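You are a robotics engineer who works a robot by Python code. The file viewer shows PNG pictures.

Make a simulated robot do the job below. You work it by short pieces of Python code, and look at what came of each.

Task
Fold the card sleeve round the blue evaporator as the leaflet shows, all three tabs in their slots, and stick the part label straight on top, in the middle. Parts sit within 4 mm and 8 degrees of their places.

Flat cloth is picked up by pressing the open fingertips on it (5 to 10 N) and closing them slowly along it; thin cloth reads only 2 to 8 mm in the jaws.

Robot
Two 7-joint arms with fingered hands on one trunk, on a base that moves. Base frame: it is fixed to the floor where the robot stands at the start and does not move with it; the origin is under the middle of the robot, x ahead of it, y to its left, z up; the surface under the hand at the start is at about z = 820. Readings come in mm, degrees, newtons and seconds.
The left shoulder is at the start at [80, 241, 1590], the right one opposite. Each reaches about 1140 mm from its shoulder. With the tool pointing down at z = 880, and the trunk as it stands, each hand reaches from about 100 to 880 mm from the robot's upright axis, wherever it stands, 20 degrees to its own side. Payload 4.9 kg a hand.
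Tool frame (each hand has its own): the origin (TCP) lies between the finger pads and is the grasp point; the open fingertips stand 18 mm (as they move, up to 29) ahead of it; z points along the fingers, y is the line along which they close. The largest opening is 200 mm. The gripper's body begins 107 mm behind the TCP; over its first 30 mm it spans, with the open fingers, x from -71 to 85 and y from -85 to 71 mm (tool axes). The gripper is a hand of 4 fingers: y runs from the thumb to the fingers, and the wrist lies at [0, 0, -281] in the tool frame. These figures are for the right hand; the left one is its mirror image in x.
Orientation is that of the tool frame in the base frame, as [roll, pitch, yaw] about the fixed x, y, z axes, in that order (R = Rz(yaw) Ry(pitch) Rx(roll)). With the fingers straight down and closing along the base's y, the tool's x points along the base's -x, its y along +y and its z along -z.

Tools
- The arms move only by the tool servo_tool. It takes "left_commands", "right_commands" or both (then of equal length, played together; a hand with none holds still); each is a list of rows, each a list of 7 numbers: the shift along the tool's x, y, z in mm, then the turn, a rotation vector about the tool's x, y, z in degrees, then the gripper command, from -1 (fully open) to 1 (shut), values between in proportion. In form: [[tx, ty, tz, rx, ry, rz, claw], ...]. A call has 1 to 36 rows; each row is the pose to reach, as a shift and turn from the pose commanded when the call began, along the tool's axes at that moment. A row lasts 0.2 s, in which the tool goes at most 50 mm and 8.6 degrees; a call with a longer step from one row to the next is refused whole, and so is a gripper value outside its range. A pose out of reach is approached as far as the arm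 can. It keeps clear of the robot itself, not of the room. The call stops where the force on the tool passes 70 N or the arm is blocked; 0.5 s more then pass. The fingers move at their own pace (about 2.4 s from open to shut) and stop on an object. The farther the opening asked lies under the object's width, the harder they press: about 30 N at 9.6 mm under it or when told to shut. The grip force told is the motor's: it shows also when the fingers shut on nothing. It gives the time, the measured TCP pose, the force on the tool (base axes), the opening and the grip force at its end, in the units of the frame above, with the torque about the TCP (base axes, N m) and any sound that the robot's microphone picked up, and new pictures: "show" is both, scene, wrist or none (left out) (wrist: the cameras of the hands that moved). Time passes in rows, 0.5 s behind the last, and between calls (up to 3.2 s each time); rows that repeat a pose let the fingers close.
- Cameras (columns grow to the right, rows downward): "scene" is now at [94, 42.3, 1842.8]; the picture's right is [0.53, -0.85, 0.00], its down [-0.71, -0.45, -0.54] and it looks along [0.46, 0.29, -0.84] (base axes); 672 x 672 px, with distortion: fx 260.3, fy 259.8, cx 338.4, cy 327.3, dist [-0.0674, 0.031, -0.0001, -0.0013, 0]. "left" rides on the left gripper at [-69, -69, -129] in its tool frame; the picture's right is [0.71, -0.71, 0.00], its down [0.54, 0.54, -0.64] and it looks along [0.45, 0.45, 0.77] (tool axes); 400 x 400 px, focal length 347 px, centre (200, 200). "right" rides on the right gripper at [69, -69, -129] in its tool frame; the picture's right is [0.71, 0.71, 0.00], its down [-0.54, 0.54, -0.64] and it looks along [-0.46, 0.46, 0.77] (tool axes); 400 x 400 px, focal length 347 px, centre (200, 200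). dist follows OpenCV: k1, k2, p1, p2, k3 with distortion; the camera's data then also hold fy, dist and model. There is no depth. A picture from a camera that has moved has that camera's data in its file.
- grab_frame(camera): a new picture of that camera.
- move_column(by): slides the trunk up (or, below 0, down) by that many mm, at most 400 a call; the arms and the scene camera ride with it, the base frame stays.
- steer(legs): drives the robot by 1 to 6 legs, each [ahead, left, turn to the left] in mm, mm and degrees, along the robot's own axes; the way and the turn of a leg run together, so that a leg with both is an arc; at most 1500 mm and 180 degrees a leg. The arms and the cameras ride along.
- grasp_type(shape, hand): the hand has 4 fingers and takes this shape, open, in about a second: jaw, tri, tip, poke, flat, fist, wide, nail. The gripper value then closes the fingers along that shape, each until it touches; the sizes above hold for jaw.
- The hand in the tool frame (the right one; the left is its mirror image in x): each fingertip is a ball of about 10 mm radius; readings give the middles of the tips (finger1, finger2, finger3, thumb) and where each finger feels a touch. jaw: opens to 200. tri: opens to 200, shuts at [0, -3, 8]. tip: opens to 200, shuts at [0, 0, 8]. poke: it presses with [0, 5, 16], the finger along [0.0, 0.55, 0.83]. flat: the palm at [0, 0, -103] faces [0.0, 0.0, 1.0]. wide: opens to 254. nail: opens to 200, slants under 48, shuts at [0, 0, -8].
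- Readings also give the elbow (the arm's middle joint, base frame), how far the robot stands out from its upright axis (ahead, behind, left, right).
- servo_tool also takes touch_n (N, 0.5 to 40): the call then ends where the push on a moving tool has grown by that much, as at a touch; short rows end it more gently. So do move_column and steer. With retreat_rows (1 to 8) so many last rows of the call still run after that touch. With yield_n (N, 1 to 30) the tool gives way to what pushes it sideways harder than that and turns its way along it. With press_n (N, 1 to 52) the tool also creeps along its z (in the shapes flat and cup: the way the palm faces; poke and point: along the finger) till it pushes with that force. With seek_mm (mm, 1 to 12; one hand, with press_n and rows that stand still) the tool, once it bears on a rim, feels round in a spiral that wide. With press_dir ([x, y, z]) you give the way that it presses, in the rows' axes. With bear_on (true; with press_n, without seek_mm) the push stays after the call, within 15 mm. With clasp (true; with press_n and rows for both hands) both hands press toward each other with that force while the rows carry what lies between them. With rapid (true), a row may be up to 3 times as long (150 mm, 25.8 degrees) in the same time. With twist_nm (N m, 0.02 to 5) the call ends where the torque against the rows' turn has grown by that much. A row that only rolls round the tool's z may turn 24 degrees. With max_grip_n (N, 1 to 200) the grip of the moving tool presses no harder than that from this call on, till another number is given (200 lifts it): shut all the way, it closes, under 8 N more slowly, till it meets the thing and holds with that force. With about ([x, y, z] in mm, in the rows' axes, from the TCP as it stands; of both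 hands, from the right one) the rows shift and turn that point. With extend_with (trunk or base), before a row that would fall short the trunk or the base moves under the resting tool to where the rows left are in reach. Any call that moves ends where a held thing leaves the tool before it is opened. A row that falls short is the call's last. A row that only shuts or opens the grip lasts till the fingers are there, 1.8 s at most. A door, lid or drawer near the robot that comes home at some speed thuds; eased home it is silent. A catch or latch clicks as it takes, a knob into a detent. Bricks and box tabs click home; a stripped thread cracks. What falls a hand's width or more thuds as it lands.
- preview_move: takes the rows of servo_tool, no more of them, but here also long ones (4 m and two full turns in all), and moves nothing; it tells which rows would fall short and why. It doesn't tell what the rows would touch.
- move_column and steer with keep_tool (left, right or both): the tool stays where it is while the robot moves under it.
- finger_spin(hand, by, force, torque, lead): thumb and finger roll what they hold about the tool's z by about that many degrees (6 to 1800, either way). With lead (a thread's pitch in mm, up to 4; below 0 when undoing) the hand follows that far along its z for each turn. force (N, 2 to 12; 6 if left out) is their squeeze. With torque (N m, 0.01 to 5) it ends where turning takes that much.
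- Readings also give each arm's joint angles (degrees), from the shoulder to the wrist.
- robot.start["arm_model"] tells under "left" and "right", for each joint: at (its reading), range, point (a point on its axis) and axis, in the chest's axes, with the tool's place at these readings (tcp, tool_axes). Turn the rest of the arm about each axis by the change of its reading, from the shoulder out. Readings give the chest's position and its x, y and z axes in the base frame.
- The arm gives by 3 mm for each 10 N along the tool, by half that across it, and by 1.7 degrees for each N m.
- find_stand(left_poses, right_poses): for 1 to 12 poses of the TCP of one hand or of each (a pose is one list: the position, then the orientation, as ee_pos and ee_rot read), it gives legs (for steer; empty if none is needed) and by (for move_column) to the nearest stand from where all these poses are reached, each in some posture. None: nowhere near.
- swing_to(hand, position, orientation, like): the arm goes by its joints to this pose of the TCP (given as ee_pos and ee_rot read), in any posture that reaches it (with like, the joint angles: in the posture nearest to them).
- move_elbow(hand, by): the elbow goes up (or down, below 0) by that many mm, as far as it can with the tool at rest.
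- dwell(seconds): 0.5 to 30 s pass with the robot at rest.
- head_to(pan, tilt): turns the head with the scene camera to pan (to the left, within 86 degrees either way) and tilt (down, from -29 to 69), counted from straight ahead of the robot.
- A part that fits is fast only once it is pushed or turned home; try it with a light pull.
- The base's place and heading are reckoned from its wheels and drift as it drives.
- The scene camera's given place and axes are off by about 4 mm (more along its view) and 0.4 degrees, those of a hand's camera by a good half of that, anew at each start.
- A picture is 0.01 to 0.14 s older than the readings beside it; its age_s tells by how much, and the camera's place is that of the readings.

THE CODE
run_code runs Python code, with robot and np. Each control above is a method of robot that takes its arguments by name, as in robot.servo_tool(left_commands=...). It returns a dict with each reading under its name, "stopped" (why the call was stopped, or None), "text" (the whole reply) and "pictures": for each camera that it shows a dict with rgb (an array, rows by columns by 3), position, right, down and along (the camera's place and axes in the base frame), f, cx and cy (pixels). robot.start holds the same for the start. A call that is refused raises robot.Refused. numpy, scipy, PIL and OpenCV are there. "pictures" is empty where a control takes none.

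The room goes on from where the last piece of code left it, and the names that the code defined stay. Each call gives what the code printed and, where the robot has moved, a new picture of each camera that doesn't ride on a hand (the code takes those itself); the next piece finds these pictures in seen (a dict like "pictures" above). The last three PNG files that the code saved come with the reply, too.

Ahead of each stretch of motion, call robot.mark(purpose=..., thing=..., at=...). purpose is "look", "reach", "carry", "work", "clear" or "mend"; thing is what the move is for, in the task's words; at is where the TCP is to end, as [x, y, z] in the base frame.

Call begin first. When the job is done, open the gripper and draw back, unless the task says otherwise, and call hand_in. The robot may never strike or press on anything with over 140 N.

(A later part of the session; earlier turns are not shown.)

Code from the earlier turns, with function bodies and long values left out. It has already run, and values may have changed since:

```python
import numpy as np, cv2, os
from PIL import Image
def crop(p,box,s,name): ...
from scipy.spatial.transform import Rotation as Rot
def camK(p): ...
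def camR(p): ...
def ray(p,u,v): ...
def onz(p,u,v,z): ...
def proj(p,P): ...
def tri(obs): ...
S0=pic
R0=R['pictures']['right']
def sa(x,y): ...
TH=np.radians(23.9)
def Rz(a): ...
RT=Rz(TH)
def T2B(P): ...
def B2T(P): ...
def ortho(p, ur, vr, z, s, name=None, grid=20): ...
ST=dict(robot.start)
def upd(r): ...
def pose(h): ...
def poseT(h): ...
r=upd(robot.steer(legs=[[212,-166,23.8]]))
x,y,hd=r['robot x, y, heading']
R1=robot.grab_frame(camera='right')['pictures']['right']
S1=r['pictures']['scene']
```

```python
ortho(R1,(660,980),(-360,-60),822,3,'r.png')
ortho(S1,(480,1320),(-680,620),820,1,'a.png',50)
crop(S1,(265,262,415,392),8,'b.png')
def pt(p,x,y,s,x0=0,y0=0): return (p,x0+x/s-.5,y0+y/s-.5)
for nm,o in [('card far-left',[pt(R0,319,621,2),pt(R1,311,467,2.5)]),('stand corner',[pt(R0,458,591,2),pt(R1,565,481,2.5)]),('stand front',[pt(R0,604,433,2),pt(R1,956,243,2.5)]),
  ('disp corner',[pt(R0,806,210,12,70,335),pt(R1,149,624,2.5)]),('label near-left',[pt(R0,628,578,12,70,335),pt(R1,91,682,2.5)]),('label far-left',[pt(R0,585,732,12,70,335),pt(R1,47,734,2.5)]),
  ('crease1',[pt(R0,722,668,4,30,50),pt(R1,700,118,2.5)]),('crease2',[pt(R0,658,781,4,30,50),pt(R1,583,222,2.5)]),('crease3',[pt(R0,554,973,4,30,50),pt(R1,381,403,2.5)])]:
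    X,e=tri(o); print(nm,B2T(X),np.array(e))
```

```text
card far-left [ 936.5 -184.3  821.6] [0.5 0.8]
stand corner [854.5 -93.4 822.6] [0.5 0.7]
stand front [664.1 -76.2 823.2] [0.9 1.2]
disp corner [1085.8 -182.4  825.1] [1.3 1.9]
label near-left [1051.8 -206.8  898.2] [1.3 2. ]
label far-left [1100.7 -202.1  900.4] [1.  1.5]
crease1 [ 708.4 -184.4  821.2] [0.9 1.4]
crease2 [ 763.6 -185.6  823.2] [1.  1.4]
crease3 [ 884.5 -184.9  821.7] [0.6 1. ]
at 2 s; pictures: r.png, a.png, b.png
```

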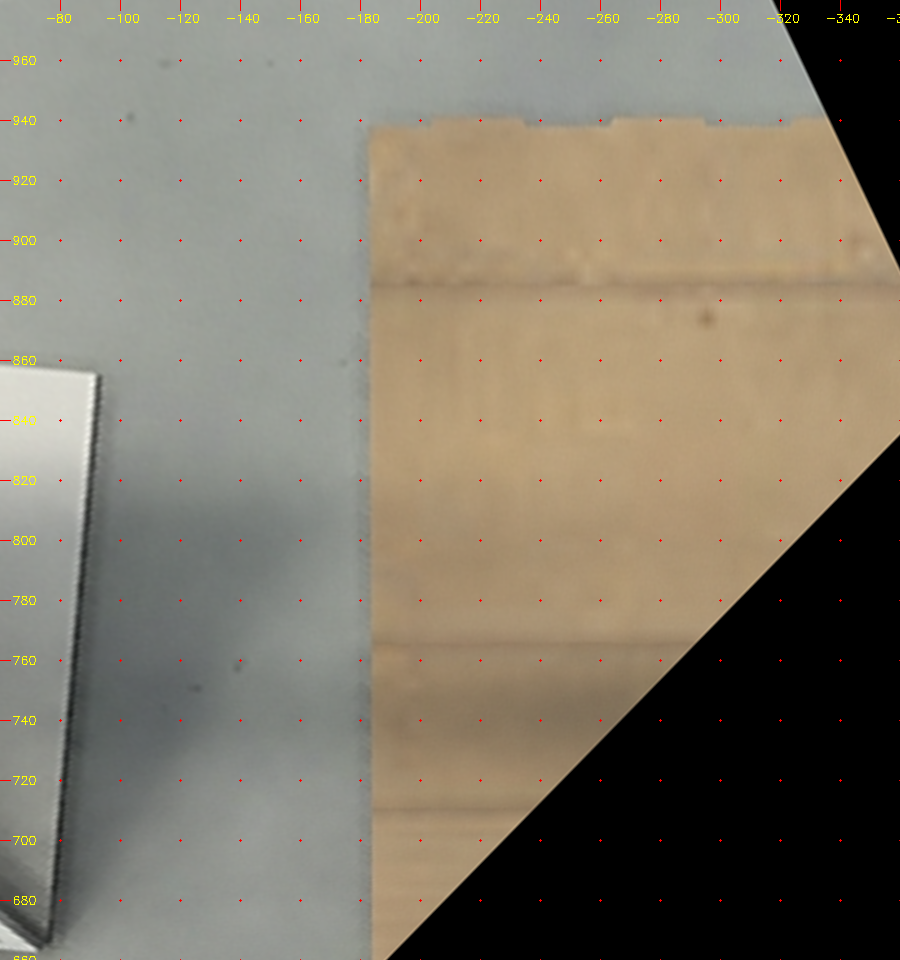

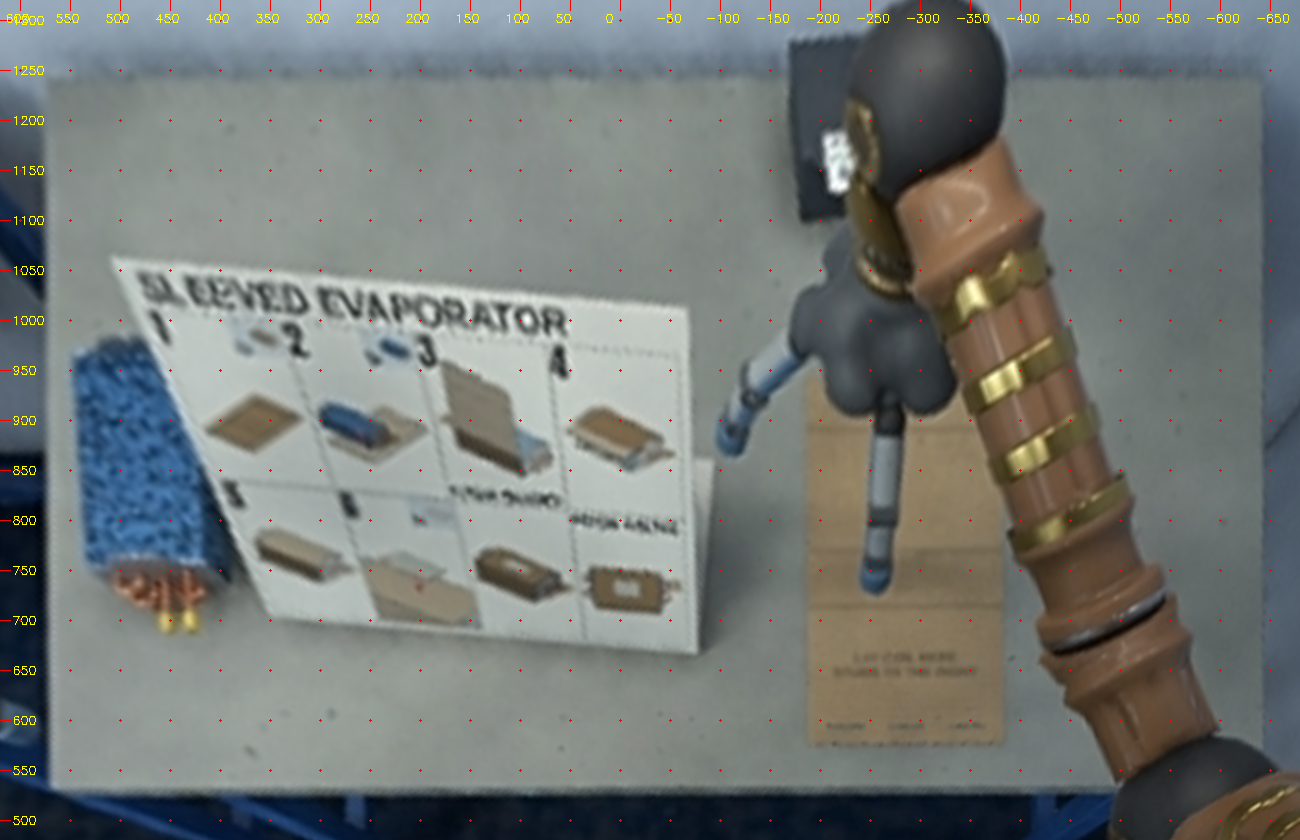

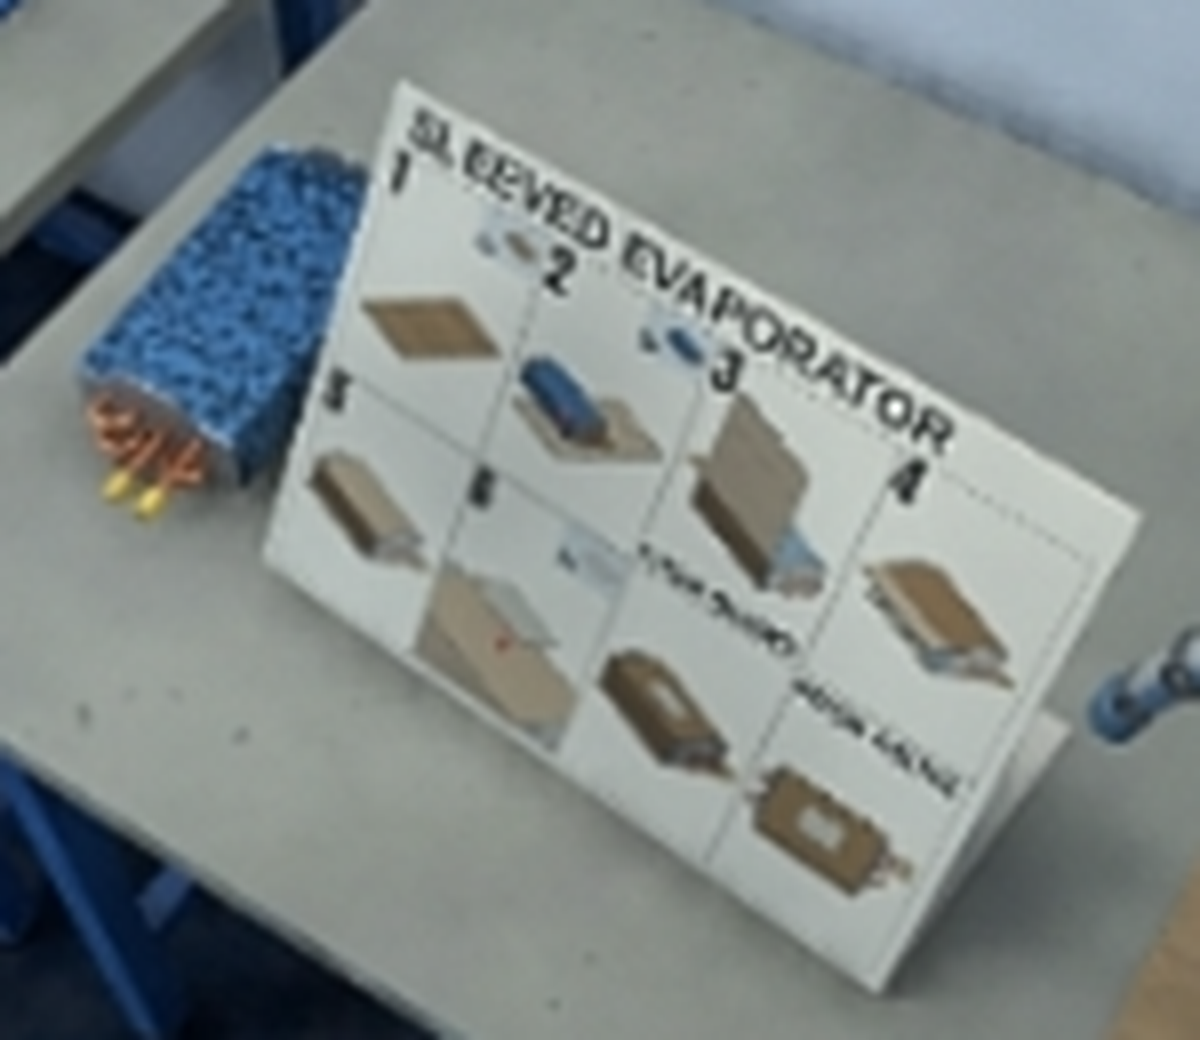

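```python
a=lambda x,y: pt(S0,x,y,10,278,260); b=lambda x,y: pt(S1,x,y,8,265,262); e_=lambda x,y: pt(S0,x,y,12,240,270)
LF={}
for nm,o in [('TL',[a(82,60),b(402,78)]),('TR',[a(1115,240),b(1142,513)]),('BL',[a(60,708),b(262,555)]),('BR',[a(972,895),b(880,993)]),
   ('ev near-left top',[e_(150,548),b(80,375)]),('ev near-right top',[e_(440,575),b(232,445)]),('ev far-left top',[e_(278,158),b(262,150)]),('stub1',[e_(288,700),b(116,487)]),('stub2',[e_(347,703),b(152,502)])]:
    X,e=tri(o); LF[nm]=B2T(X); print(nm,B2T(X),np.array(e))
for z in (865,870,875):
    print(z,[B2T(onz(*q,z))[:2] for q in (e_(150,548),e_(440,575),e_(278,158),e_(545,175))],[B2T(onz(*q,z))[:2] for q in (b(80,375),b(232,445),b(262,150))])

AM=robot.start['arm_model']
def fk_chest(h,q,allp=False):
    m=AM[h]; Rr=np.eye(3); t=np.zeros(3); pts=[];axs=[]
    for i in range(7):
        ax=np.array(m['axis'][i]);ax=ax/np.linalg.norm(ax); p=np.array(m['point'][i])
        pts.append(Rr@p+t); axs.append(Rr@ax)
        Ri=Rot.from_rotvec(ax*np.radians(q[i]-m['at'][i])).as_matrix()
        t=t+Rr@(p-Ri@p); Rr=Rr@Ri
    P=Rr@np.array(m['tcp'])+t; O=Rr@np.array(m['tool_axes']).T
    return (P,O,np.array(pts),np.array(axs)) if allp else (P,O)
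def chestT():
    return B2T(ST['chest position']), RT.T@np.array(ST['chest axes']).T
def fkT(h,q,ch=None):
    c,C=ch or chestT(); P,O,pts,axs=fk_chest(h,q,True)
    return C@P+c, C@O, pts@C.T+c, axs@C.T
def ik(h,P,O,q0,ch=None,it=80,mid=0.0):
    q=np.array(q0,float); rg=np.array(AM[h]['range'])
    for k in range(it):
        p,o,pts,axs=fkT(h,q,ch)
        e=np.r_[P-p,300*Rot.from_matrix(O@o.T).as_rotvec()]
        if np.linalg.norm(e)<.05 : break
        J=np.vstack([np.cross(axs,p-pts).T,300*axs.T])
        w=np.ones(7)
        for _ in range(3):
            Jw=J*w; dq=np.degrees(w*(Jw.T@np.linalg.solve(Jw@Jw.T+100*np.eye(6),e)))
            bad=((q+dq<rg[:,0])&(q<=rg[:,0]+1e-6))|((q+dq>rg[:,1])&(q>=rg[:,1]-1e-6))
            if not bad.any(): break
            w[bad]=0
        dq*=min(1,10/(np.abs(dq).max()+1e-9)); q=np.clip(q+dq,rg[:,0],rg[:,1])
    return q,np.linalg.norm(e)
for h in('left','right'):
    p,o,pts,_=fkT(h,ST[h+'_joint angles']); print(h,p,poseT(h)[0],pts[3],B2T(ST[h+'_elbow']))
```

```text
TL [ 843.8  325.2 1101.9] [0.3 0.2]
TR [ 806.7  -91.6 1101.9] [0.3 0.3]
BL [699.7 344.3 832.7] [0.3 0.3]
BR [662.9 -78.9 832. ] [0. 0.]
ev near-left top [718.2 482.9 891.6] [0.8 0.8]
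ev near-right top [720.2 370.6 899.7] [0.1 0. ]
ev far-left top [894.2 482.6 918.8] [0.4 0.4]
stub1 [673.4 421.1 874.9] [0.1 0.1]
stub2 [680.  402.1 867. ] [0.1 0.1]
865 [array([738.7, 499.6]), array([742.7, 384.1]), array([942.3, 512.4]), array([948.9, 397.4])] [array([727.9, 497.1]), array([737. , 390.2]), array([928.9, 517.9])]
870 [array([735.5, 497. ]), array([739.5, 382.1]), array([938. , 509.8]), array([944.6, 395.4])] [array([725.6, 493.8]), array([734.6, 387.4]), array([925.5, 514.5])]
875 [array([732.2, 494.5]), array([736.2, 380.2]), array([933.7, 507.2]), array([940.3, 393.4])] [array([723.2, 490.5]), array([732.2, 384.6]), array([922.1, 511. ])]
left [ 498.5  482.7 1126.3] [ 500.   486.5 1123.4] [ 105.1  375.9 1329.6] [ 106.1  375.7 1330.2]
right [ 760.5 -233.7 1024.3] [ 760.8 -229.8 1022.9] [ 418.2 -427.  1171. ] [ 418.5 -430.5 1170.5]
at 2 s; pictures: none, as the robot has not moved
```

```python
from scipy.interpolate import PchipInterpolator, CubicSpline
from scipy.spatial.transform import Slerp
def down(alpha):
    a=np.radians(alpha); x=np.array([np.cos(a),np.sin(a),0]); z=np.array([0,0,-1.]); return np.array([x,np.cross(z,x),z]).T
def lean(O,az,deg):
    # lean the tool so that its z points deg toward azimuth az
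    a=np.radians(az); ax=np.cross([0,0,-1.],[np.cos(a),np.sin(a),0]); return Rot.from_rotvec(ax*np.radians(deg)).as_matrix()@O
CLAW={'left':-1.,'right':-1.}
def path(h,wps,n=None,v=40,w=7.5,ease=True):
    # wps: list of (P,O,claw) in the table frame; returns list of (P,O,claw) rows
    p0,o0=poseT(h); Ps=[p0];Os=[o0];Cs=[CLAW[h]]
    for wp in wps:
        Ps.append(np.array(wp[0],float)); Os.append(Os[-1] if len(wp)<2 or wp[1] is None else wp[1]); Cs.append(Cs[-1] if len(wp)<3 else wp[2])
    Ps=np.array(Ps); Rs=Rot.from_matrix(Os)
    d=[max(np.linalg.norm(Ps[i+1]-Ps[i])/v,np.degrees((Rs[i].inv()*Rs[i+1]).magnitude())/w,1e-3) for i in range(len(Ps)-1)]
    t=np.r_[0,np.cumsum(d)]
    if n is None: n=int(np.ceil(t[-1]))+(2 if ease else 0)
    k=np.arange(1,n+1)
    if ease and n>2:
        sp=np.minimum(1,np.minimum(k/2.5,(n+1-k)/2.5)); s=np.cumsum(sp)/sp.sum()
    else: s=k/n
    s=np.clip(s*t[-1],0,t[-1]); P=PchipInterpolator(t,Ps)(s); O=Slerp(t,Rs)(s).as_matrix(); C=np.interp(s,t,Cs)
    return list(zip(P,O,C))
def torows(h,pp,org=None):
    p0,o0=org or poseT(h)
    return [[*map(float,o0.T@(P-p0)),*map(float,np.degrees(Rot.from_matrix(o0.T@O).as_rotvec())),float(np.clip(C,-1,1))] for P,O,C in pp]
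def brief(r,hs=('left','right')):
    print('t',r.get('time_s'),'stopped:',r['stopped'],{k:v for k,v in r.items() if 'sound' in k or 'heard' in k})
    for h in hs:
        p,o=poseT(h); print(' ',h,'P',p,'z',np.round(o[:,2],3).tolist(),'y',np.round(o[:,1],3).tolist(),'F',B2T(ST[h+'_wrist_force']),'M',np.round(B2T(ST[h+'_moment']),2).tolist(),'open',ST[h+'_opening'],'grip',ST[h+'_grasp_force'],'q',ST[h+'_joint angles'])
    known=('time_s','left_','right_','trunk','robot x','stands','chest','head')
    for ln in r['text'].split('\n'):
        if not ln.startswith(known) or 'touch' in ln: print('   >',ln)
def go(left=None,right=None,**kw):
    a={}
    n=max(len(left or []),len(right or []))
    for h,pp in(('left',left),('right',right)):
        if pp:
            pp=list(pp)+[pp[-1]]*(n-len(pp)); a[h+'_commands']=torows(h,pp); CLAW[h]=float(pp[-1][2])
    r=upd(robot.servo_tool(**a,**kw)); brief(r,[h for h in('left','right') if h+'_commands' in a]); return r
def prev(left=None,right=None):
    a={}
    n=max(len(left or []),len(right or []))
    for h,pp in(('left',left),('right',right)):
        if pp: a[h+'_commands']=torows(h,list(pp)+[pp[-1]]*(n-len(pp)))
    r=robot.preview_move(**a); print(n,'rows:',r['text']); return r
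def mark(purpose,thing,P): robot.mark(purpose=purpose,thing=thing,at=[round(float(x),1) for x in T2B(P)])
def snap(c): return robot.grab_frame(camera=c)['pictures'][c]
def sim(h,seq,dz=0,q=None,dch=(0,0)):
    c,C=chestT(); ch=(c+[dch[0],dch[1],dz],C); q=np.array(q if q is not None else ST[h+'_joint angles']); p,o,_,_=fkT(h,q,ch)
    for P,O in seq:
        P=np.array(P,float); sl=Slerp([0,1],Rot.from_matrix([o,O]))
        for s in np.linspace(0,1,12)[1:]: q,e=ik(h,p+(P-p)*s,sl(s).as_matrix(),q,ch)
        p,o=P,O; print(h,P,'err %.1f'%e,q,'elbow',fkT(h,q,ch)[2][3])
    return q
Olook=lean(down(-30+45),-30,20)
for dz in(0,-90):
    sim('left',[([598,250,1130],Olook),([700,445,1050],down(-41)),([832,445,850],down(-41)),([760,445,930],down(-41)),([540,420,930],down(-20)),([540,0,930],down(45)),([650,-282,852],down(45))],dz)
    sim('right',[([720,-570,1000],down(180)),([935,-312,824],down(90)),([580,-312,850],down(90))],dz)
```

```text
left [ 598.  250. 1130.] err 0.0 [-65.7 -66.   69.5 133.7  61.6 -73.1 -53. ] elbow [ 119.2  422.5 1393.9]
left [ 700.  445. 1050.] err 0.0 [ -90.2  -66.    80.6   92.4   65.3  -82.5 -125.4] elbow [ 291.3  447.1 1401.4]
left [832. 445. 850.] err 89.6 [-107.   -52.7   83.4   55.9   59.1  -65.5 -134.4] elbow [ 392.8  368.  1315.2]
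left [760. 445. 930.] err 0.0 [-102.3  -57.3   83.1   70.4   60.3  -74.1 -132.6] elbow [ 369.9  398.3 1343.7]
left [540. 420. 930.] err 0.0 [ -65.9  -54.2   67.2  101.7   49.5  -79.2 -111.5] elbow [ 140.7  377.7 1314.6]
left [540.   0. 930.] err 0.0 [ -49.1  -25.2   27.4  124.1   11.5 -101.4  -19.4] elbow [ 164.3  170.8 1169.1]
left [ 650. -282.  852.] err 0.0 [-57.    7.5  19.7  85.9  -2.5 -93.1  -8.2] elbow [ 319.3  -32.4 1151.7]
right [ 720. -570. 1000.] err 0.0 [  58.2    7.8  -45.9  108.4    6.2 -113.8  -99.5] elbow [ 331.9 -500.6 1151.5]
right [ 935. -312.  824.] err 0.0 [  1.6  39.4 -33.7  36.5  21.8 -72.2  19.3] elbow [ 569.9 -423.3 1267.4]
right [ 580. -312.  850.] err 0.0 [ 22.9 -17.8 -32.6 107.6  -9.4 -92.5   8.7] elbow [ 171.5 -381.2 1153.8]
left [ 598.  250. 1130.] err 0.0 [-67.3 -66.   82.8 138.8  70.5 -83.5 -50.4] elbow [ 130.3  430.4 1312.6]
left [ 700.  445. 1050.] err 0.0 [ -89.3  -66.    90.7   98.3   66.2  -94.1 -125. ] elbow [ 285.5  450.6 1318. ]
left [832. 445. 850.] err 58.6 [-107.   -53.3   94.5   63.3   54.3  -78.4 -134.6] elbow [ 395.   374.9 1234.8]
left [760. 445. 930.] err 0.0 [ -99.1  -55.8   93.5   80.7   55.6  -87.7 -132.2] elbow [ 349.4  402.  1250.4]
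left [540. 420. 930.] err 0.0 [ -62.   -48.4   78.7  111.    47.4  -95.9 -115.6] elbow [ 131.6  349.  1196.3]
left [540.   0. 930.] err 0.0 [ -51.3  -22.4   32.5  134.6   13.  -115.   -19.2] elbow [ 183.8  161.6 1072.8]
left [ 650. -282.  852.] err 0.0 [ -61.     8.5   24.    97.5   -3.6 -105.3   -9.3] elbow [ 319.7  -41.  1063.3]
right [ 720. -570. 1000.] err 0.0 [  79.5   34.7  -83.1  115.9   38.6 -114.9  -68.7] elbow [ 349.2 -687.  1136. ]
right [ 935. -312.  824.] err 0.0 [ 13.8  39.2 -49.8  57.4  29.1 -85.8  27. ] elbow [ 561.3 -479.7 1171.2]
right [ 580. -312.  850.] err 0.0 [  42.8  -23.1  -47.6  119.3  -17.2 -102.8   -0.9] elbow [ 168.5 -317.9 1077.9]
at 2 s; pictures: none, as the robot has not moved
```

```python
pp=[(np.array(P,float),O,-1) for P,O in [([520,400,1125],down(100)),([598,250,1130],Olook),([700,445,1050],down(-41)),([832,445,960],down(-41)),([832,445,850],down(-41))]]
prev(left=pp)
pp2=pp+[(np.array(P,float),O,-1) for P,O in [([832,445,900],down(-41)),([560,440,900],down(-20)),([540,0,900],down(45)),([650,-282,852],down(45))]]
prev(left=pp2)
prev(right=[(np.array(P,float),O,-1) for P,O in [([720,-570,1000],down(180)),([935,-312,824],down(90)),([580,-312,850],down(90))]])
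def P6(P,O): return [*map(float,T2B(P)),*map(float,Rot.from_matrix(RT@O).as_euler('xyz',degrees=True))]
print(robot.find_stand(left_poses=[P6([832,445,845],down(-41)),P6([650,-282,850],down(45))],right_poses=[P6([950,-312,822],down(90))])['text'])
```

```text
5 rows: left hand would fall short: row 3, 4, 5 (row 3: joint 1, 6, 7 at its end (1 is at the shoulder); short by 24.0 mm and 31.0 degrees; another posture of the arm reaches the last pose; with extend_with the robot looks for a place from which the rows are in reach)
left fingertips at the last pose, as now bent (base frame): [[477.0, 773.0, 843.0], [550.0, 636.0, 843.0], [687.0, 709.0, 843.0], [615.0, 846.0, 843.0]]
9 rows: left hand would fall short: row 3, 4, 5, 6, 7, 8, 9 (row 3: joint 1, 6, 7 at its end (1 is at the shoulder); short by 24.0 mm and 31.0 degrees; the last pose is in reach with the trunk moved by 200.0 mm; with extend_with the robot looks for a place from which the rows are in reach)
left fingertips at the last pose, as now bent (base frame): [[670.0, -100.0, 844.0], [812.0, -37.0, 844.0], [750.0, 105.0, 844.0], [607.0, 42.0, 844.0]]
3 rows: every row is in reach
right fingertips at the last pose, as now bent (base frame): [[615.0, 47.0, 841.0], [758.0, -9.0, 841.0], [703.0, -153.0, 841.0], [558.0, -97.0, 841.0]]
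legs: [[150.0, 0.0, 0.0]]
by: -100.0
at 2 s; pictures: scene
```

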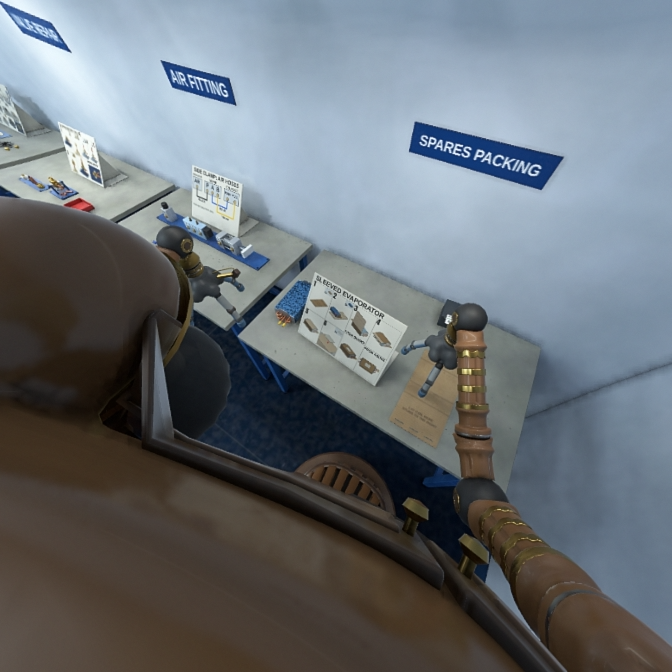

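```python
from scipy.optimize import least_squares
def ik2(h,P,O,q0,ch=None,wq=.05,wl=30):
    rg=np.array(AM[h]['range']); mid=rg.mean(1); half=(rg[:,1]-rg[:,0])/2; q0=np.array(q0,float)
    def f(q):
        p,o,_,_=fkT(h,q,ch)
        return np.r_[P-p,300*Rot.from_matrix(O@o.T).as_rotvec(),wq*(q-q0)*.1,wl*.05*((q-mid)/half)**4]
    s=least_squares(f,np.clip(q0,rg[:,0]+.1,rg[:,1]-.1),bounds=(rg[:,0],rg[:,1]))
    return s.x,np.linalg.norm(s.fun[:6])
def sim2(h,seq,q,dz=0,dch=(0,0),N=5):
    c,C=chestT(); ch=(c+[dch[0],dch[1],dz],C); p,o,_,_=fkT(h,q,ch); out=[]
    for P,O in seq:
        P=np.array(P,float); sl=Slerp([0,1],Rot.from_matrix([o,O]))
        for s in np.linspace(0,1,N+1)[1:]: q,e=ik2(h,p+(P-p)*s,sl(s).as_matrix(),q,ch)
        p,o=P,O; out.append(q); print(h,P,'err %.1f'%e,q,'elbow',fkT(h,q,ch)[2][3])
    return out
Olook=lean(down(-30+45),-30,33); Plook=np.array([600,235,1040.])
for dz in(0,-90):
    c,C=chestT(); ch=(c+[0,0,dz],C)
    q,e=ik2('left',np.array([832,445,848.]),down(-41),[50,40,-30,45,15,-80,0],ch); print(dz,q,e)
    o1=sim2('left',[([832,445,960],down(-41)),([660,440,1000],down(-41)),(Plook,Olook)],q,dz)
    sim2('left',[([560,440,900],down(-20)),([540,0,900],down(45)),([650,-282,852],down(45))],q,dz)
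    q0=np.array(ST['left_joint angles'])
    for s in np.linspace(0,1,6):
        p,o,pts,_=fkT('left',q0+(o1[-1]-q0)*s,ch); print('   ',p,o[:,2].round(2).tolist(),pts[3])
```

```text
0 [  55.2   53.1  -83.9   36.4   61.8  -64.4 -145.9] 0.010300675526508355
left [832. 445. 960.] err 0.0 [  66.3   63.8  -97.6   59.7   70.   -71.1 -133.1] elbow [ 447.7  392.  1387.5]
left [ 660.  440. 1000.] err 0.0 [  88.6   77.9 -118.5   93.9   74.2  -63.3 -119.5] elbow [ 295.7  473.7 1476.1]
left [ 600.  235. 1040.] err 0.0 [  97.5   89.6 -141.4  125.8   35.1  -19.5  -18.2] elbow [ 215.8  487.5 1554.1]
left [560. 440. 900.] err 0.0 [  94.4   75.5 -131.8   93.8   67.9  -51.3  -97.8] elbow [ 246.7  468.4 1451. ]
left [540.   0. 900.] err 0.0 [  70.3   55.9 -137.4  120.2   35.4  -75.9   27. ] elbow [ 395.9  365.5 1313.8]
left [ 650. -282.  852.] err 0.0 [  20.    39.  -101.4   85.9   38.9  -79.8   30.7] elbow [ 525.8   99.7 1237.7]
    [ 498.5  482.7 1126.3] [0.0, -0.0, -1.0] [ 105.1  375.9 1329.6]
    [597.3  82.1 959.8] [0.26, -0.54, -0.8] [ 120.3  144.4 1173.5]
    [ 869.3 -144.5 1231.3] [0.63, -0.69, -0.35] [ 320.    42.9 1145.7]
    [ 942.9 -192.4 1481.5] [0.72, -0.69, -0.09] [ 484.8  164.6 1225.3]
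    [ 905.9 -103.8 1331.9] [0.7, -0.61, -0.37] [ 446.   381.3 1368.5]
    [ 600.  235. 1040.] [0.47, -0.27, -0.84] [ 215.8  487.5 1554.1]
-90 [  65.2   58.8  -90.8   56.4   63.5  -72.9 -136.2] 0.0041721821222543785
left [832. 445. 960.] err 0.0 [  69.8   72.1  -99.8   70.1   75.9  -75.2 -127.9] elbow [ 433.9  426.4 1355.7]
left [ 660.  440. 1000.] err 0.0 [  89.9   86.7 -115.6  101.2   81.1  -65.8 -117.6] elbow [ 286.9  487.  1455.7]
left [ 600.  235. 1040.] err 0.0 [  98.8  100.2 -135.7  134.3   44.4  -19.5  -19.4] elbow [ 209.   485.6 1549.1]
left [560. 440. 900.] err 0.0 [  94.9   86.2 -130.6  103.9   73.7  -52.3  -94.6] elbow [ 241.7  486.6 1442.5]
left [540.   0. 900.] err 0.0 [  66.6   64.1 -132.4  131.3   42.4  -80.5   33.6] elbow [ 433.2  388.6 1279.1]
left [ 650. -282.  852.] err 0.0 [  18.3   54.3 -108.1   97.5   51.8  -80.    43. ] elbow [ 603.3  118.8 1229.3]
    [ 498.5  482.7 1036.3] [0.0, -0.0, -1.0] [ 105.1  375.9 1239.6]
    [624.2  73.7 900.7] [0.32, -0.56, -0.77] [ 133.3  137.4 1077.9]
    [ 886.1 -125.7 1229.5] [0.68, -0.7, -0.23] [ 352.3   47.4 1061.8]
    [ 910.1 -177.9 1495.7] [0.69, -0.72, 0.02] [ 514.5  192.4 1167.2]
    [ 871.  -108.1 1327.4] [0.67, -0.66, -0.34] [ 451.2  411.8 1340.9]
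    [ 600.  235. 1040.] [0.47, -0.27, -0.84] [ 209.   485.6 1549.1]
at 2 s; pictures: none, as the robot has not moved
```

```python
def pv(h,seq):
    r=robot.preview_move(**{h+'_commands':torows(h,[(np.array(P,float),O,-1) for P,O in seq])}); print('  ',r['text'].split('\n')[0]); return r
for Pl,az,tl in [([600,130,1000],-5,33),([600,130,1000],-5,20),([620,60,960],10,30),([600,235,1000],-30,30),([640,0,1000],20,25)]:
    Ol=lean(down(az+45),az,tl); print(Pl,az,tl)
    r=pv('left',[([520,330,1080],down(100)),(Pl,Ol),([600,400,980],down(-20)),([700,445,960],down(-41)),([832,445,940],down(-41)),([832,445,850],down(-41))])
print(r.keys())
```

```text
[600, 130, 1000] -5 33
   every row is in reach
[600, 130, 1000] -5 20
   every row is in reach
[620, 60, 960] 10 30
   every row is in reach
[600, 235, 1000] -30 30
   every row is in reach
[640, 0, 1000] 20 25
   every row is in reach
dict_keys(['stopped', 'text', 'every row is in reach', 'left fingertips at the last pose, as now bent (base frame)', 'pictures'])
at 2 s; pictures: scene
```

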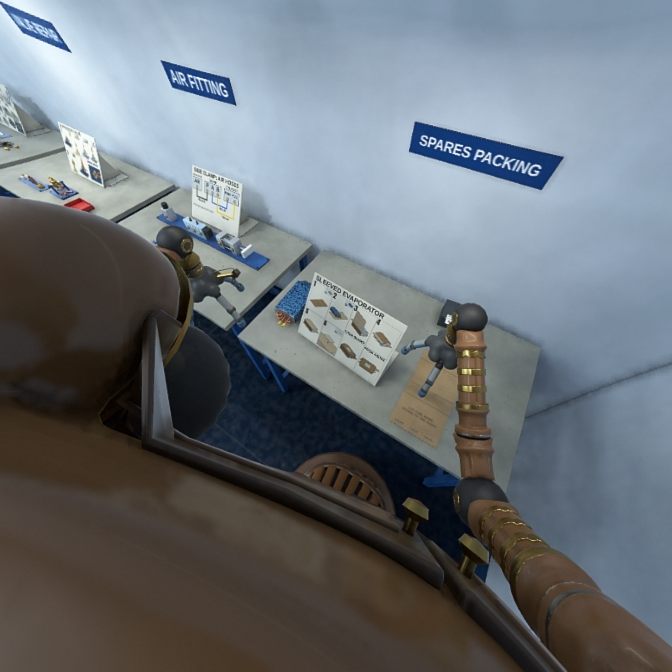

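```python
CAM={'left':(np.array([-69,-69,-129.]),np.array([[.71,-.71,0],[.54,.54,-.64],[.45,.45,.77]])),'right':(np.array([69,-69,-129.]),np.array([[.71,.71,0],[-.54,.54,-.64],[-.46,.46,.77]]))}
def vcam(h,P,O):
    c,A=CAM[h]; A=A/np.linalg.norm(A,axis=1)[:,None]; OB=RT@O
    return dict(position=T2B(P)+OB@c,right=OB@A[0],down=OB@A[1],along=OB@A[2],f=347,cx=200,cy=200)
Plook=np.array([590,235,1020.]); Olook=lean(down(-22+45),-22,36)
print(proj(vcam('left',Plook,Olook),T2B([LF[k] for k in('TL','TR','BL','BR')])))
Plook=np.array([580,225,1050.]); Olook=lean(down(-22+45),-22,36)
uv=proj(vcam('left',Plook,Olook),T2B([LF[k] for k in('TL','TR','BL','BR')])); print(uv)
r=pv('left',[([520,350,1090],down(100)),(Plook,Olook),([600,400,980],down(-20)),([700,445,960],down(-41)),([832,445,940],down(-41)),([832,445,850],down(-41))])
if 'every row' in r['text']:
    mark('look','leaflet',Plook)
    lp=path('left',[([520,350,1090],down(100)),(Plook,Olook)])
    rp=path('right',[([760,-570,1010],down(180))],n=len(lp))
    r=go(left=lp,right=rp,show='wrist')
    L1=r['pictures']['left']; R2=r['pictures']['right']
    Image.fromarray(L1['rgb']).rotate(180).resize((1200,1200),Image.LANCZOS).save('l.png')
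    crop(R2,(0,0,400,400),2,'r.png')
```

```text
[[384.4 324.1]
 [ 30.7 314.4]
 [385.  -27.4]
 [-36.   69.8]]
[[390.6 291.9]
 [ 45.  290.7]
 [392.7 -51.4]
 [-17.1  49.9]]
   every row is in reach
t 7.9 stopped: None {}
  left P [ 581.1  222.6 1051.3] z [0.545, -0.218, -0.809] y [0.265, -0.872, 0.412] F [-1.2  0.1  0.6] M [0.02, 0.02, 0.0] open 200.0 grip 0.0 q [-40.1, -53.3, 51.5, 131.6, 51.4, -57.3, -66.9]
  right P [ 761.3 -573.7 1009.6] z [-0.003, 0.0, -1.0] y [0.003, 1.0, 0.0] F [0.9 0.  0.3] M [-0.01, 0.0, 0.01] open 199.7 grip 0.0 q [43.0, 12.3, -31.9, 103.7, 7.2, -114.1, -97.9]
   > left joints allow a turn about the tool's z of: [120.0, -280.0]
   > right joints allow a turn about the tool's z of: [280.0, -130.0]
at 8 s; pictures: scene, l.png, r.png
```

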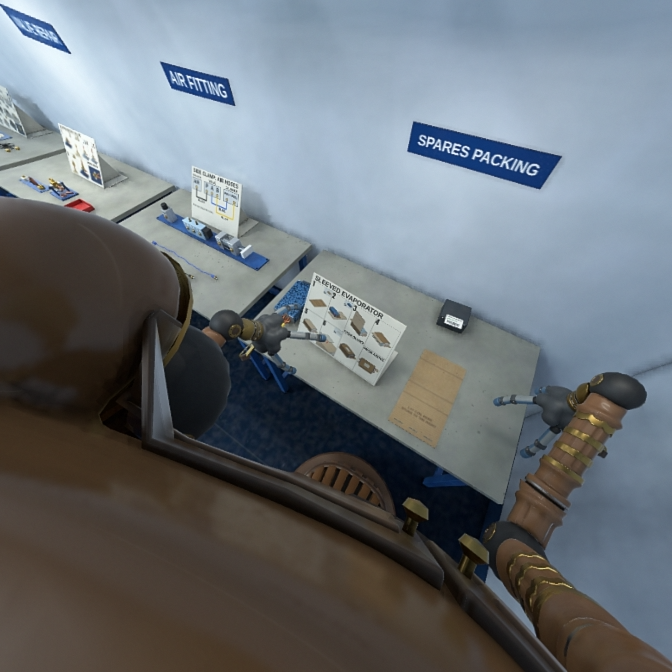

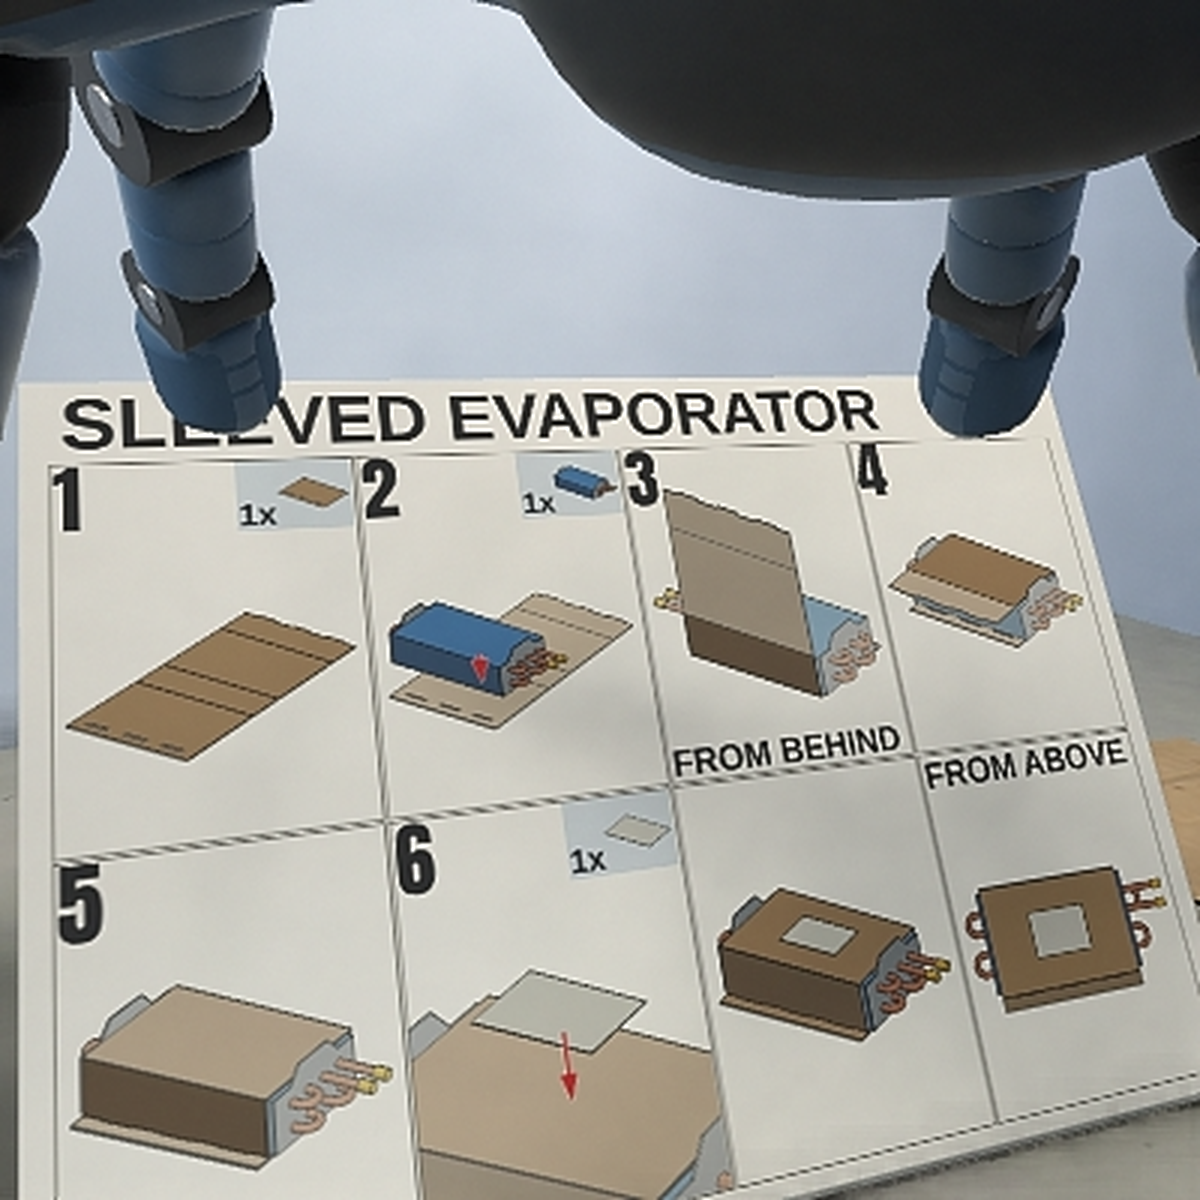

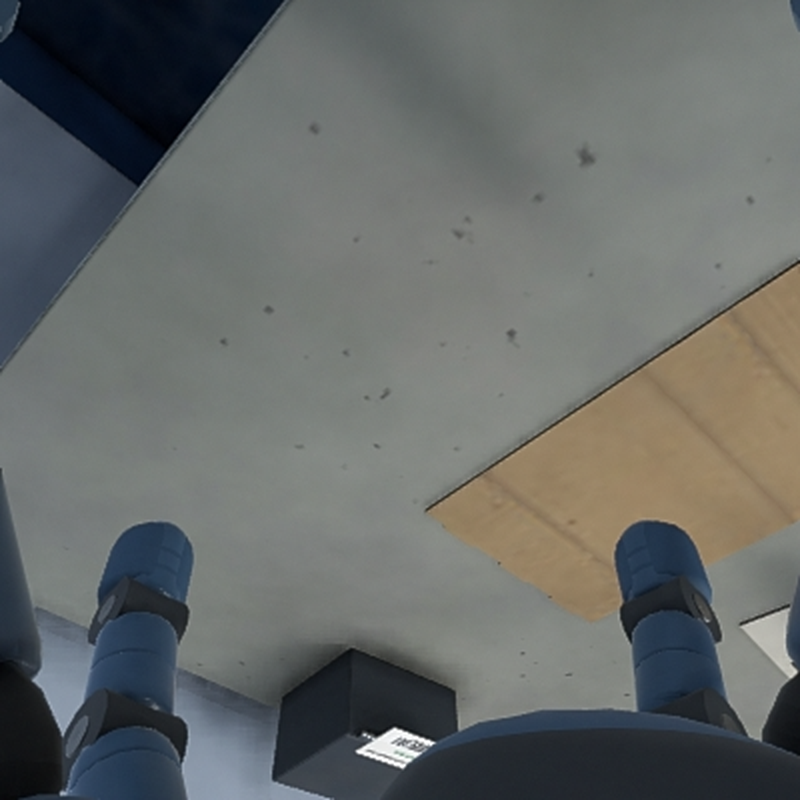

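```python
Lr=np.array(Image.fromarray(L1['rgb']).rotate(180))
crop(Lr,(120,150,370,245),6,'a.png')
crop(Lr,(230,275,400,360),9,'b.png')
crop(Lr,(15,310,245,400),6,'c.png')
r=pv('left',[([600,400,980],down(-20)),([700,445,960],down(-41)),([832,445,940],down(-41)),([832,445,850],down(-41))])
lp=path('left',[([600,400,980],down(-20)),([700,445,960],down(-41)),([832,445,940],down(-41)),([832,445,850],down(-41))]); prev(left=lp);
```

```text
every row is in reach
18 rows: every row is in reach
left fingertips at the last pose, as now bent (base frame): [[475.0, 774.0, 841.0], [548.0, 637.0, 841.0], [685.0, 710.0, 841.0], [612.0, 847.0, 840.0]]
at 8 s; pictures: scene, a.png, b.png, c.png
```

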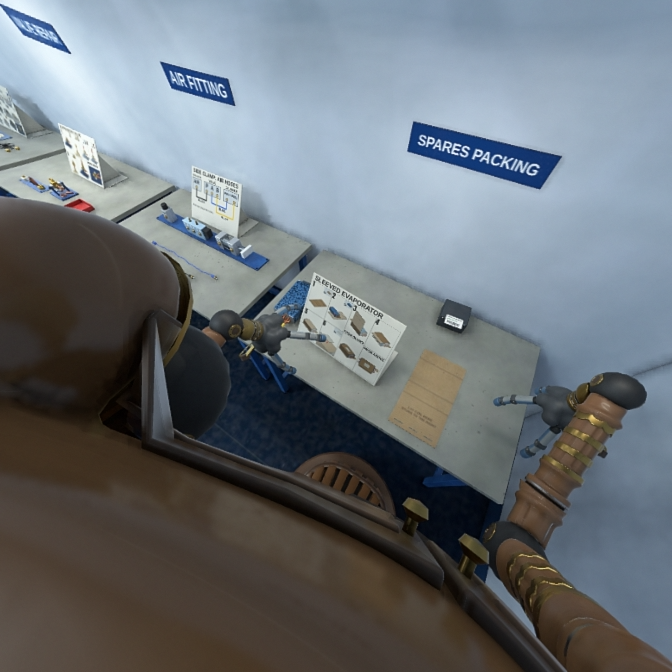

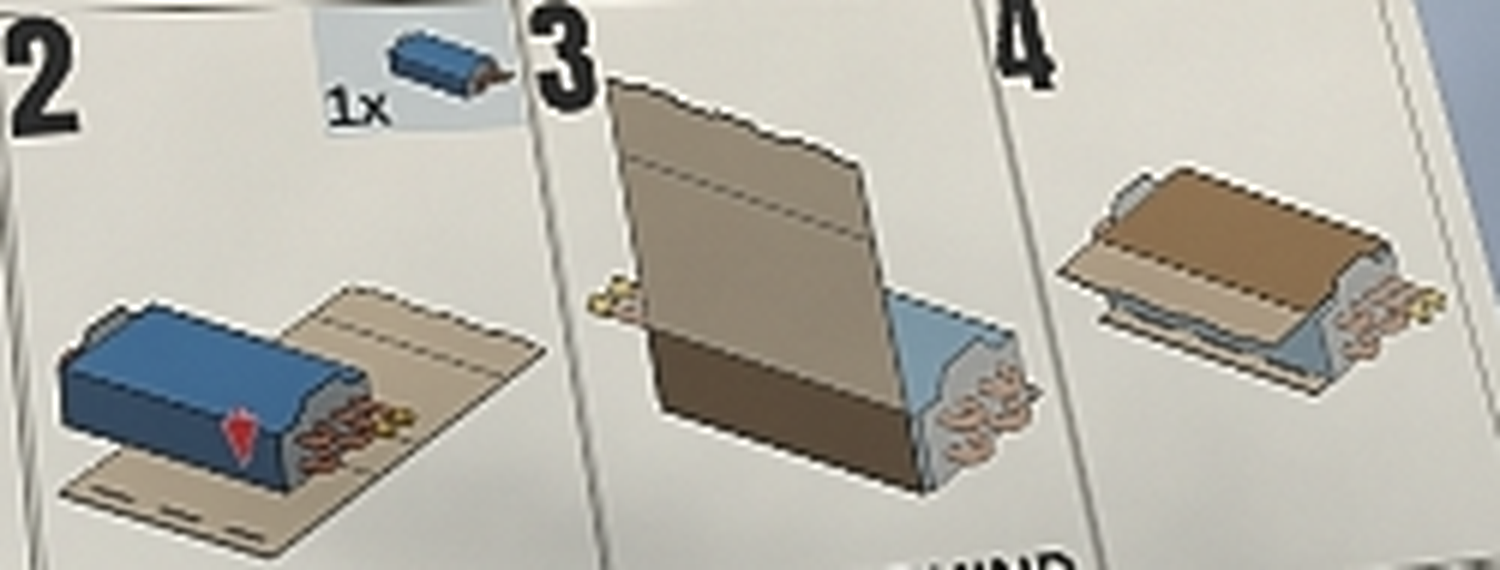

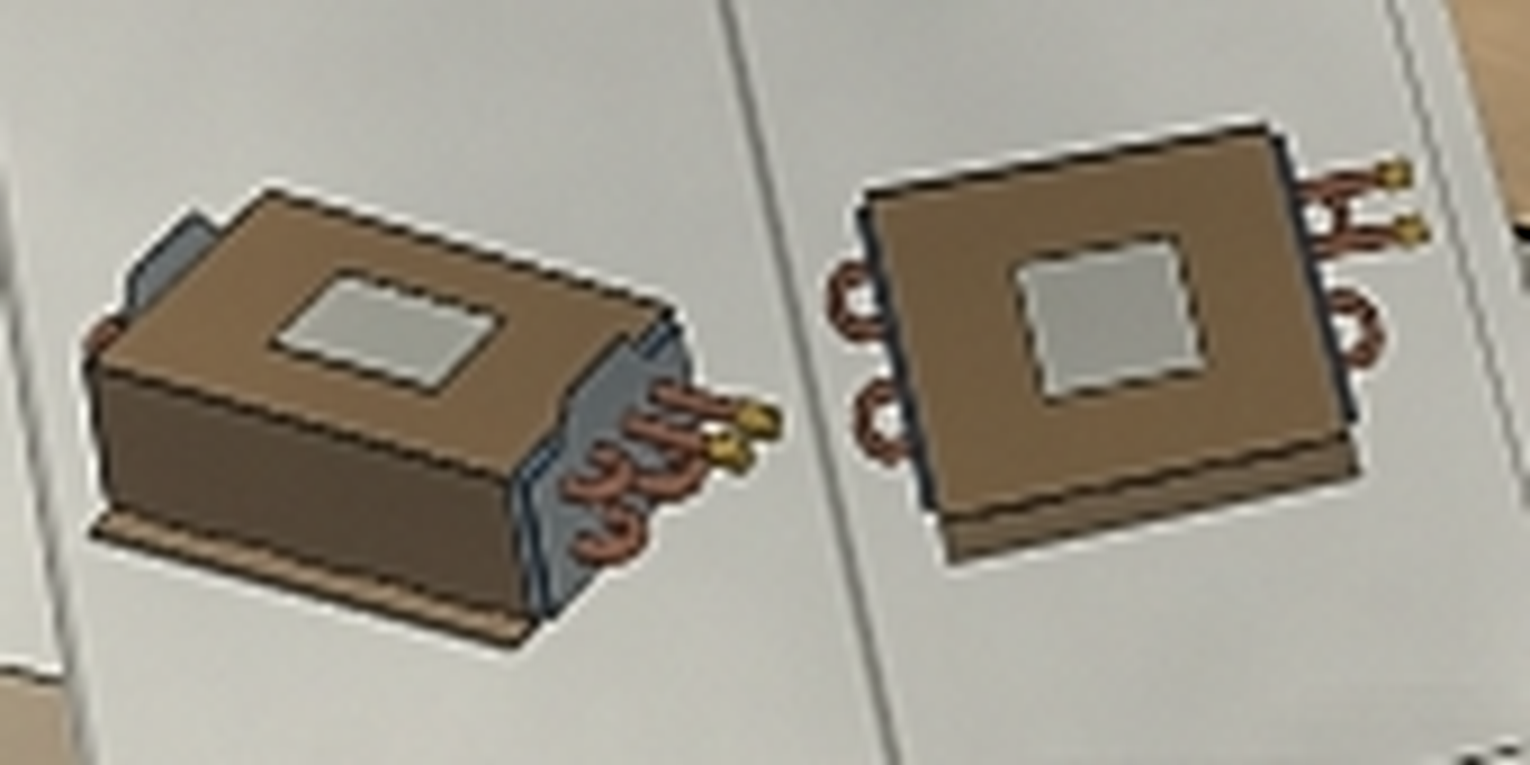

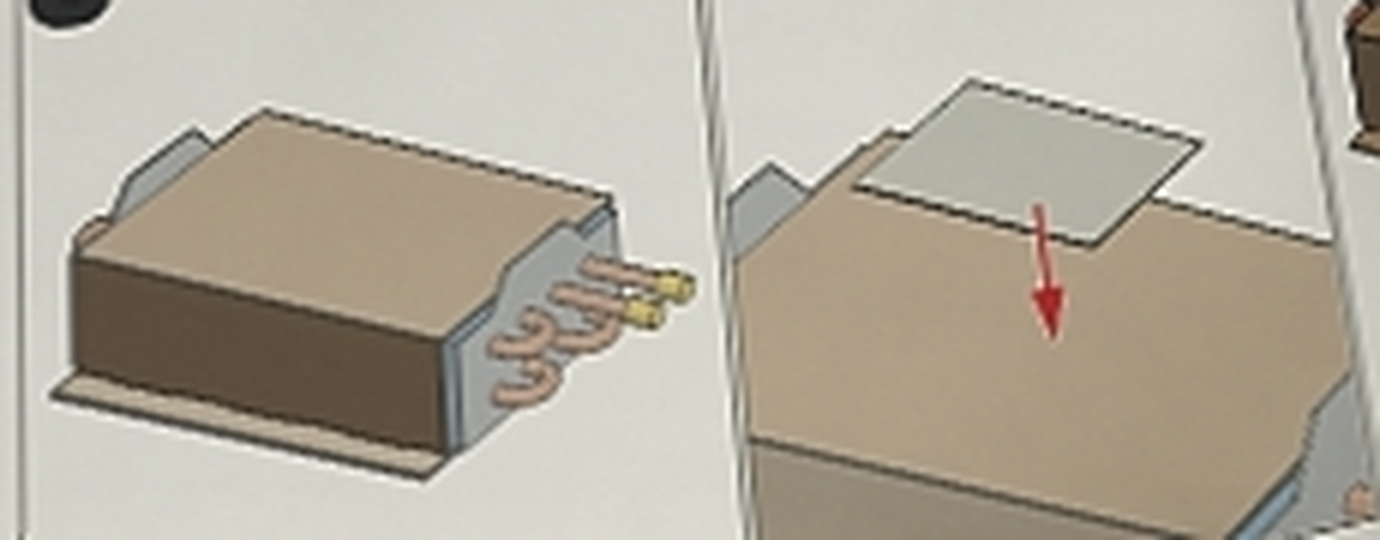

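```python
Ppre=np.array([825,478,965.])
lp=path('left',[([600,400,1000],down(-20)),([700,470,980],down(-41)),(Ppre,down(-41))])
r=prev(left=lp+[(np.array([832,445,848.]),down(-41),-1)])
if 'every row' in r['text']:
    mark('reach','blue evaporator',[832,445,848])
    r=go(left=lp,show='wrist'); L2=r['pictures']['left']
    crop(L2,(0,0,400,400),3,'l.png'); print(B2T(ST['left_elbow']))
```

```text
17 rows: every row is in reach
left fingertips at the last pose, as now bent (base frame): [[475.0, 774.0, 839.0], [548.0, 637.0, 839.0], [685.0, 710.0, 839.0], [612.0, 847.0, 838.0]]
t 17.4 stopped: None {}
  left P [824.1 477.5 962.4] z [-0.009, -0.002, -1.0] y [-0.659, -0.752, 0.007] F [ 0.3  0.5 -0.1] M [0.02, -0.02, -0.01] open 200.0 grip 0.0 q [52.8, 39.4, -31.6, 57.7, 19.3, -92.8, -158.3]
   > left joints allow a turn about the tool's z of: [20.0, -360.0]
[ 456.8  275.6 1267.8]
at 17 s; pictures: scene, l.png
```

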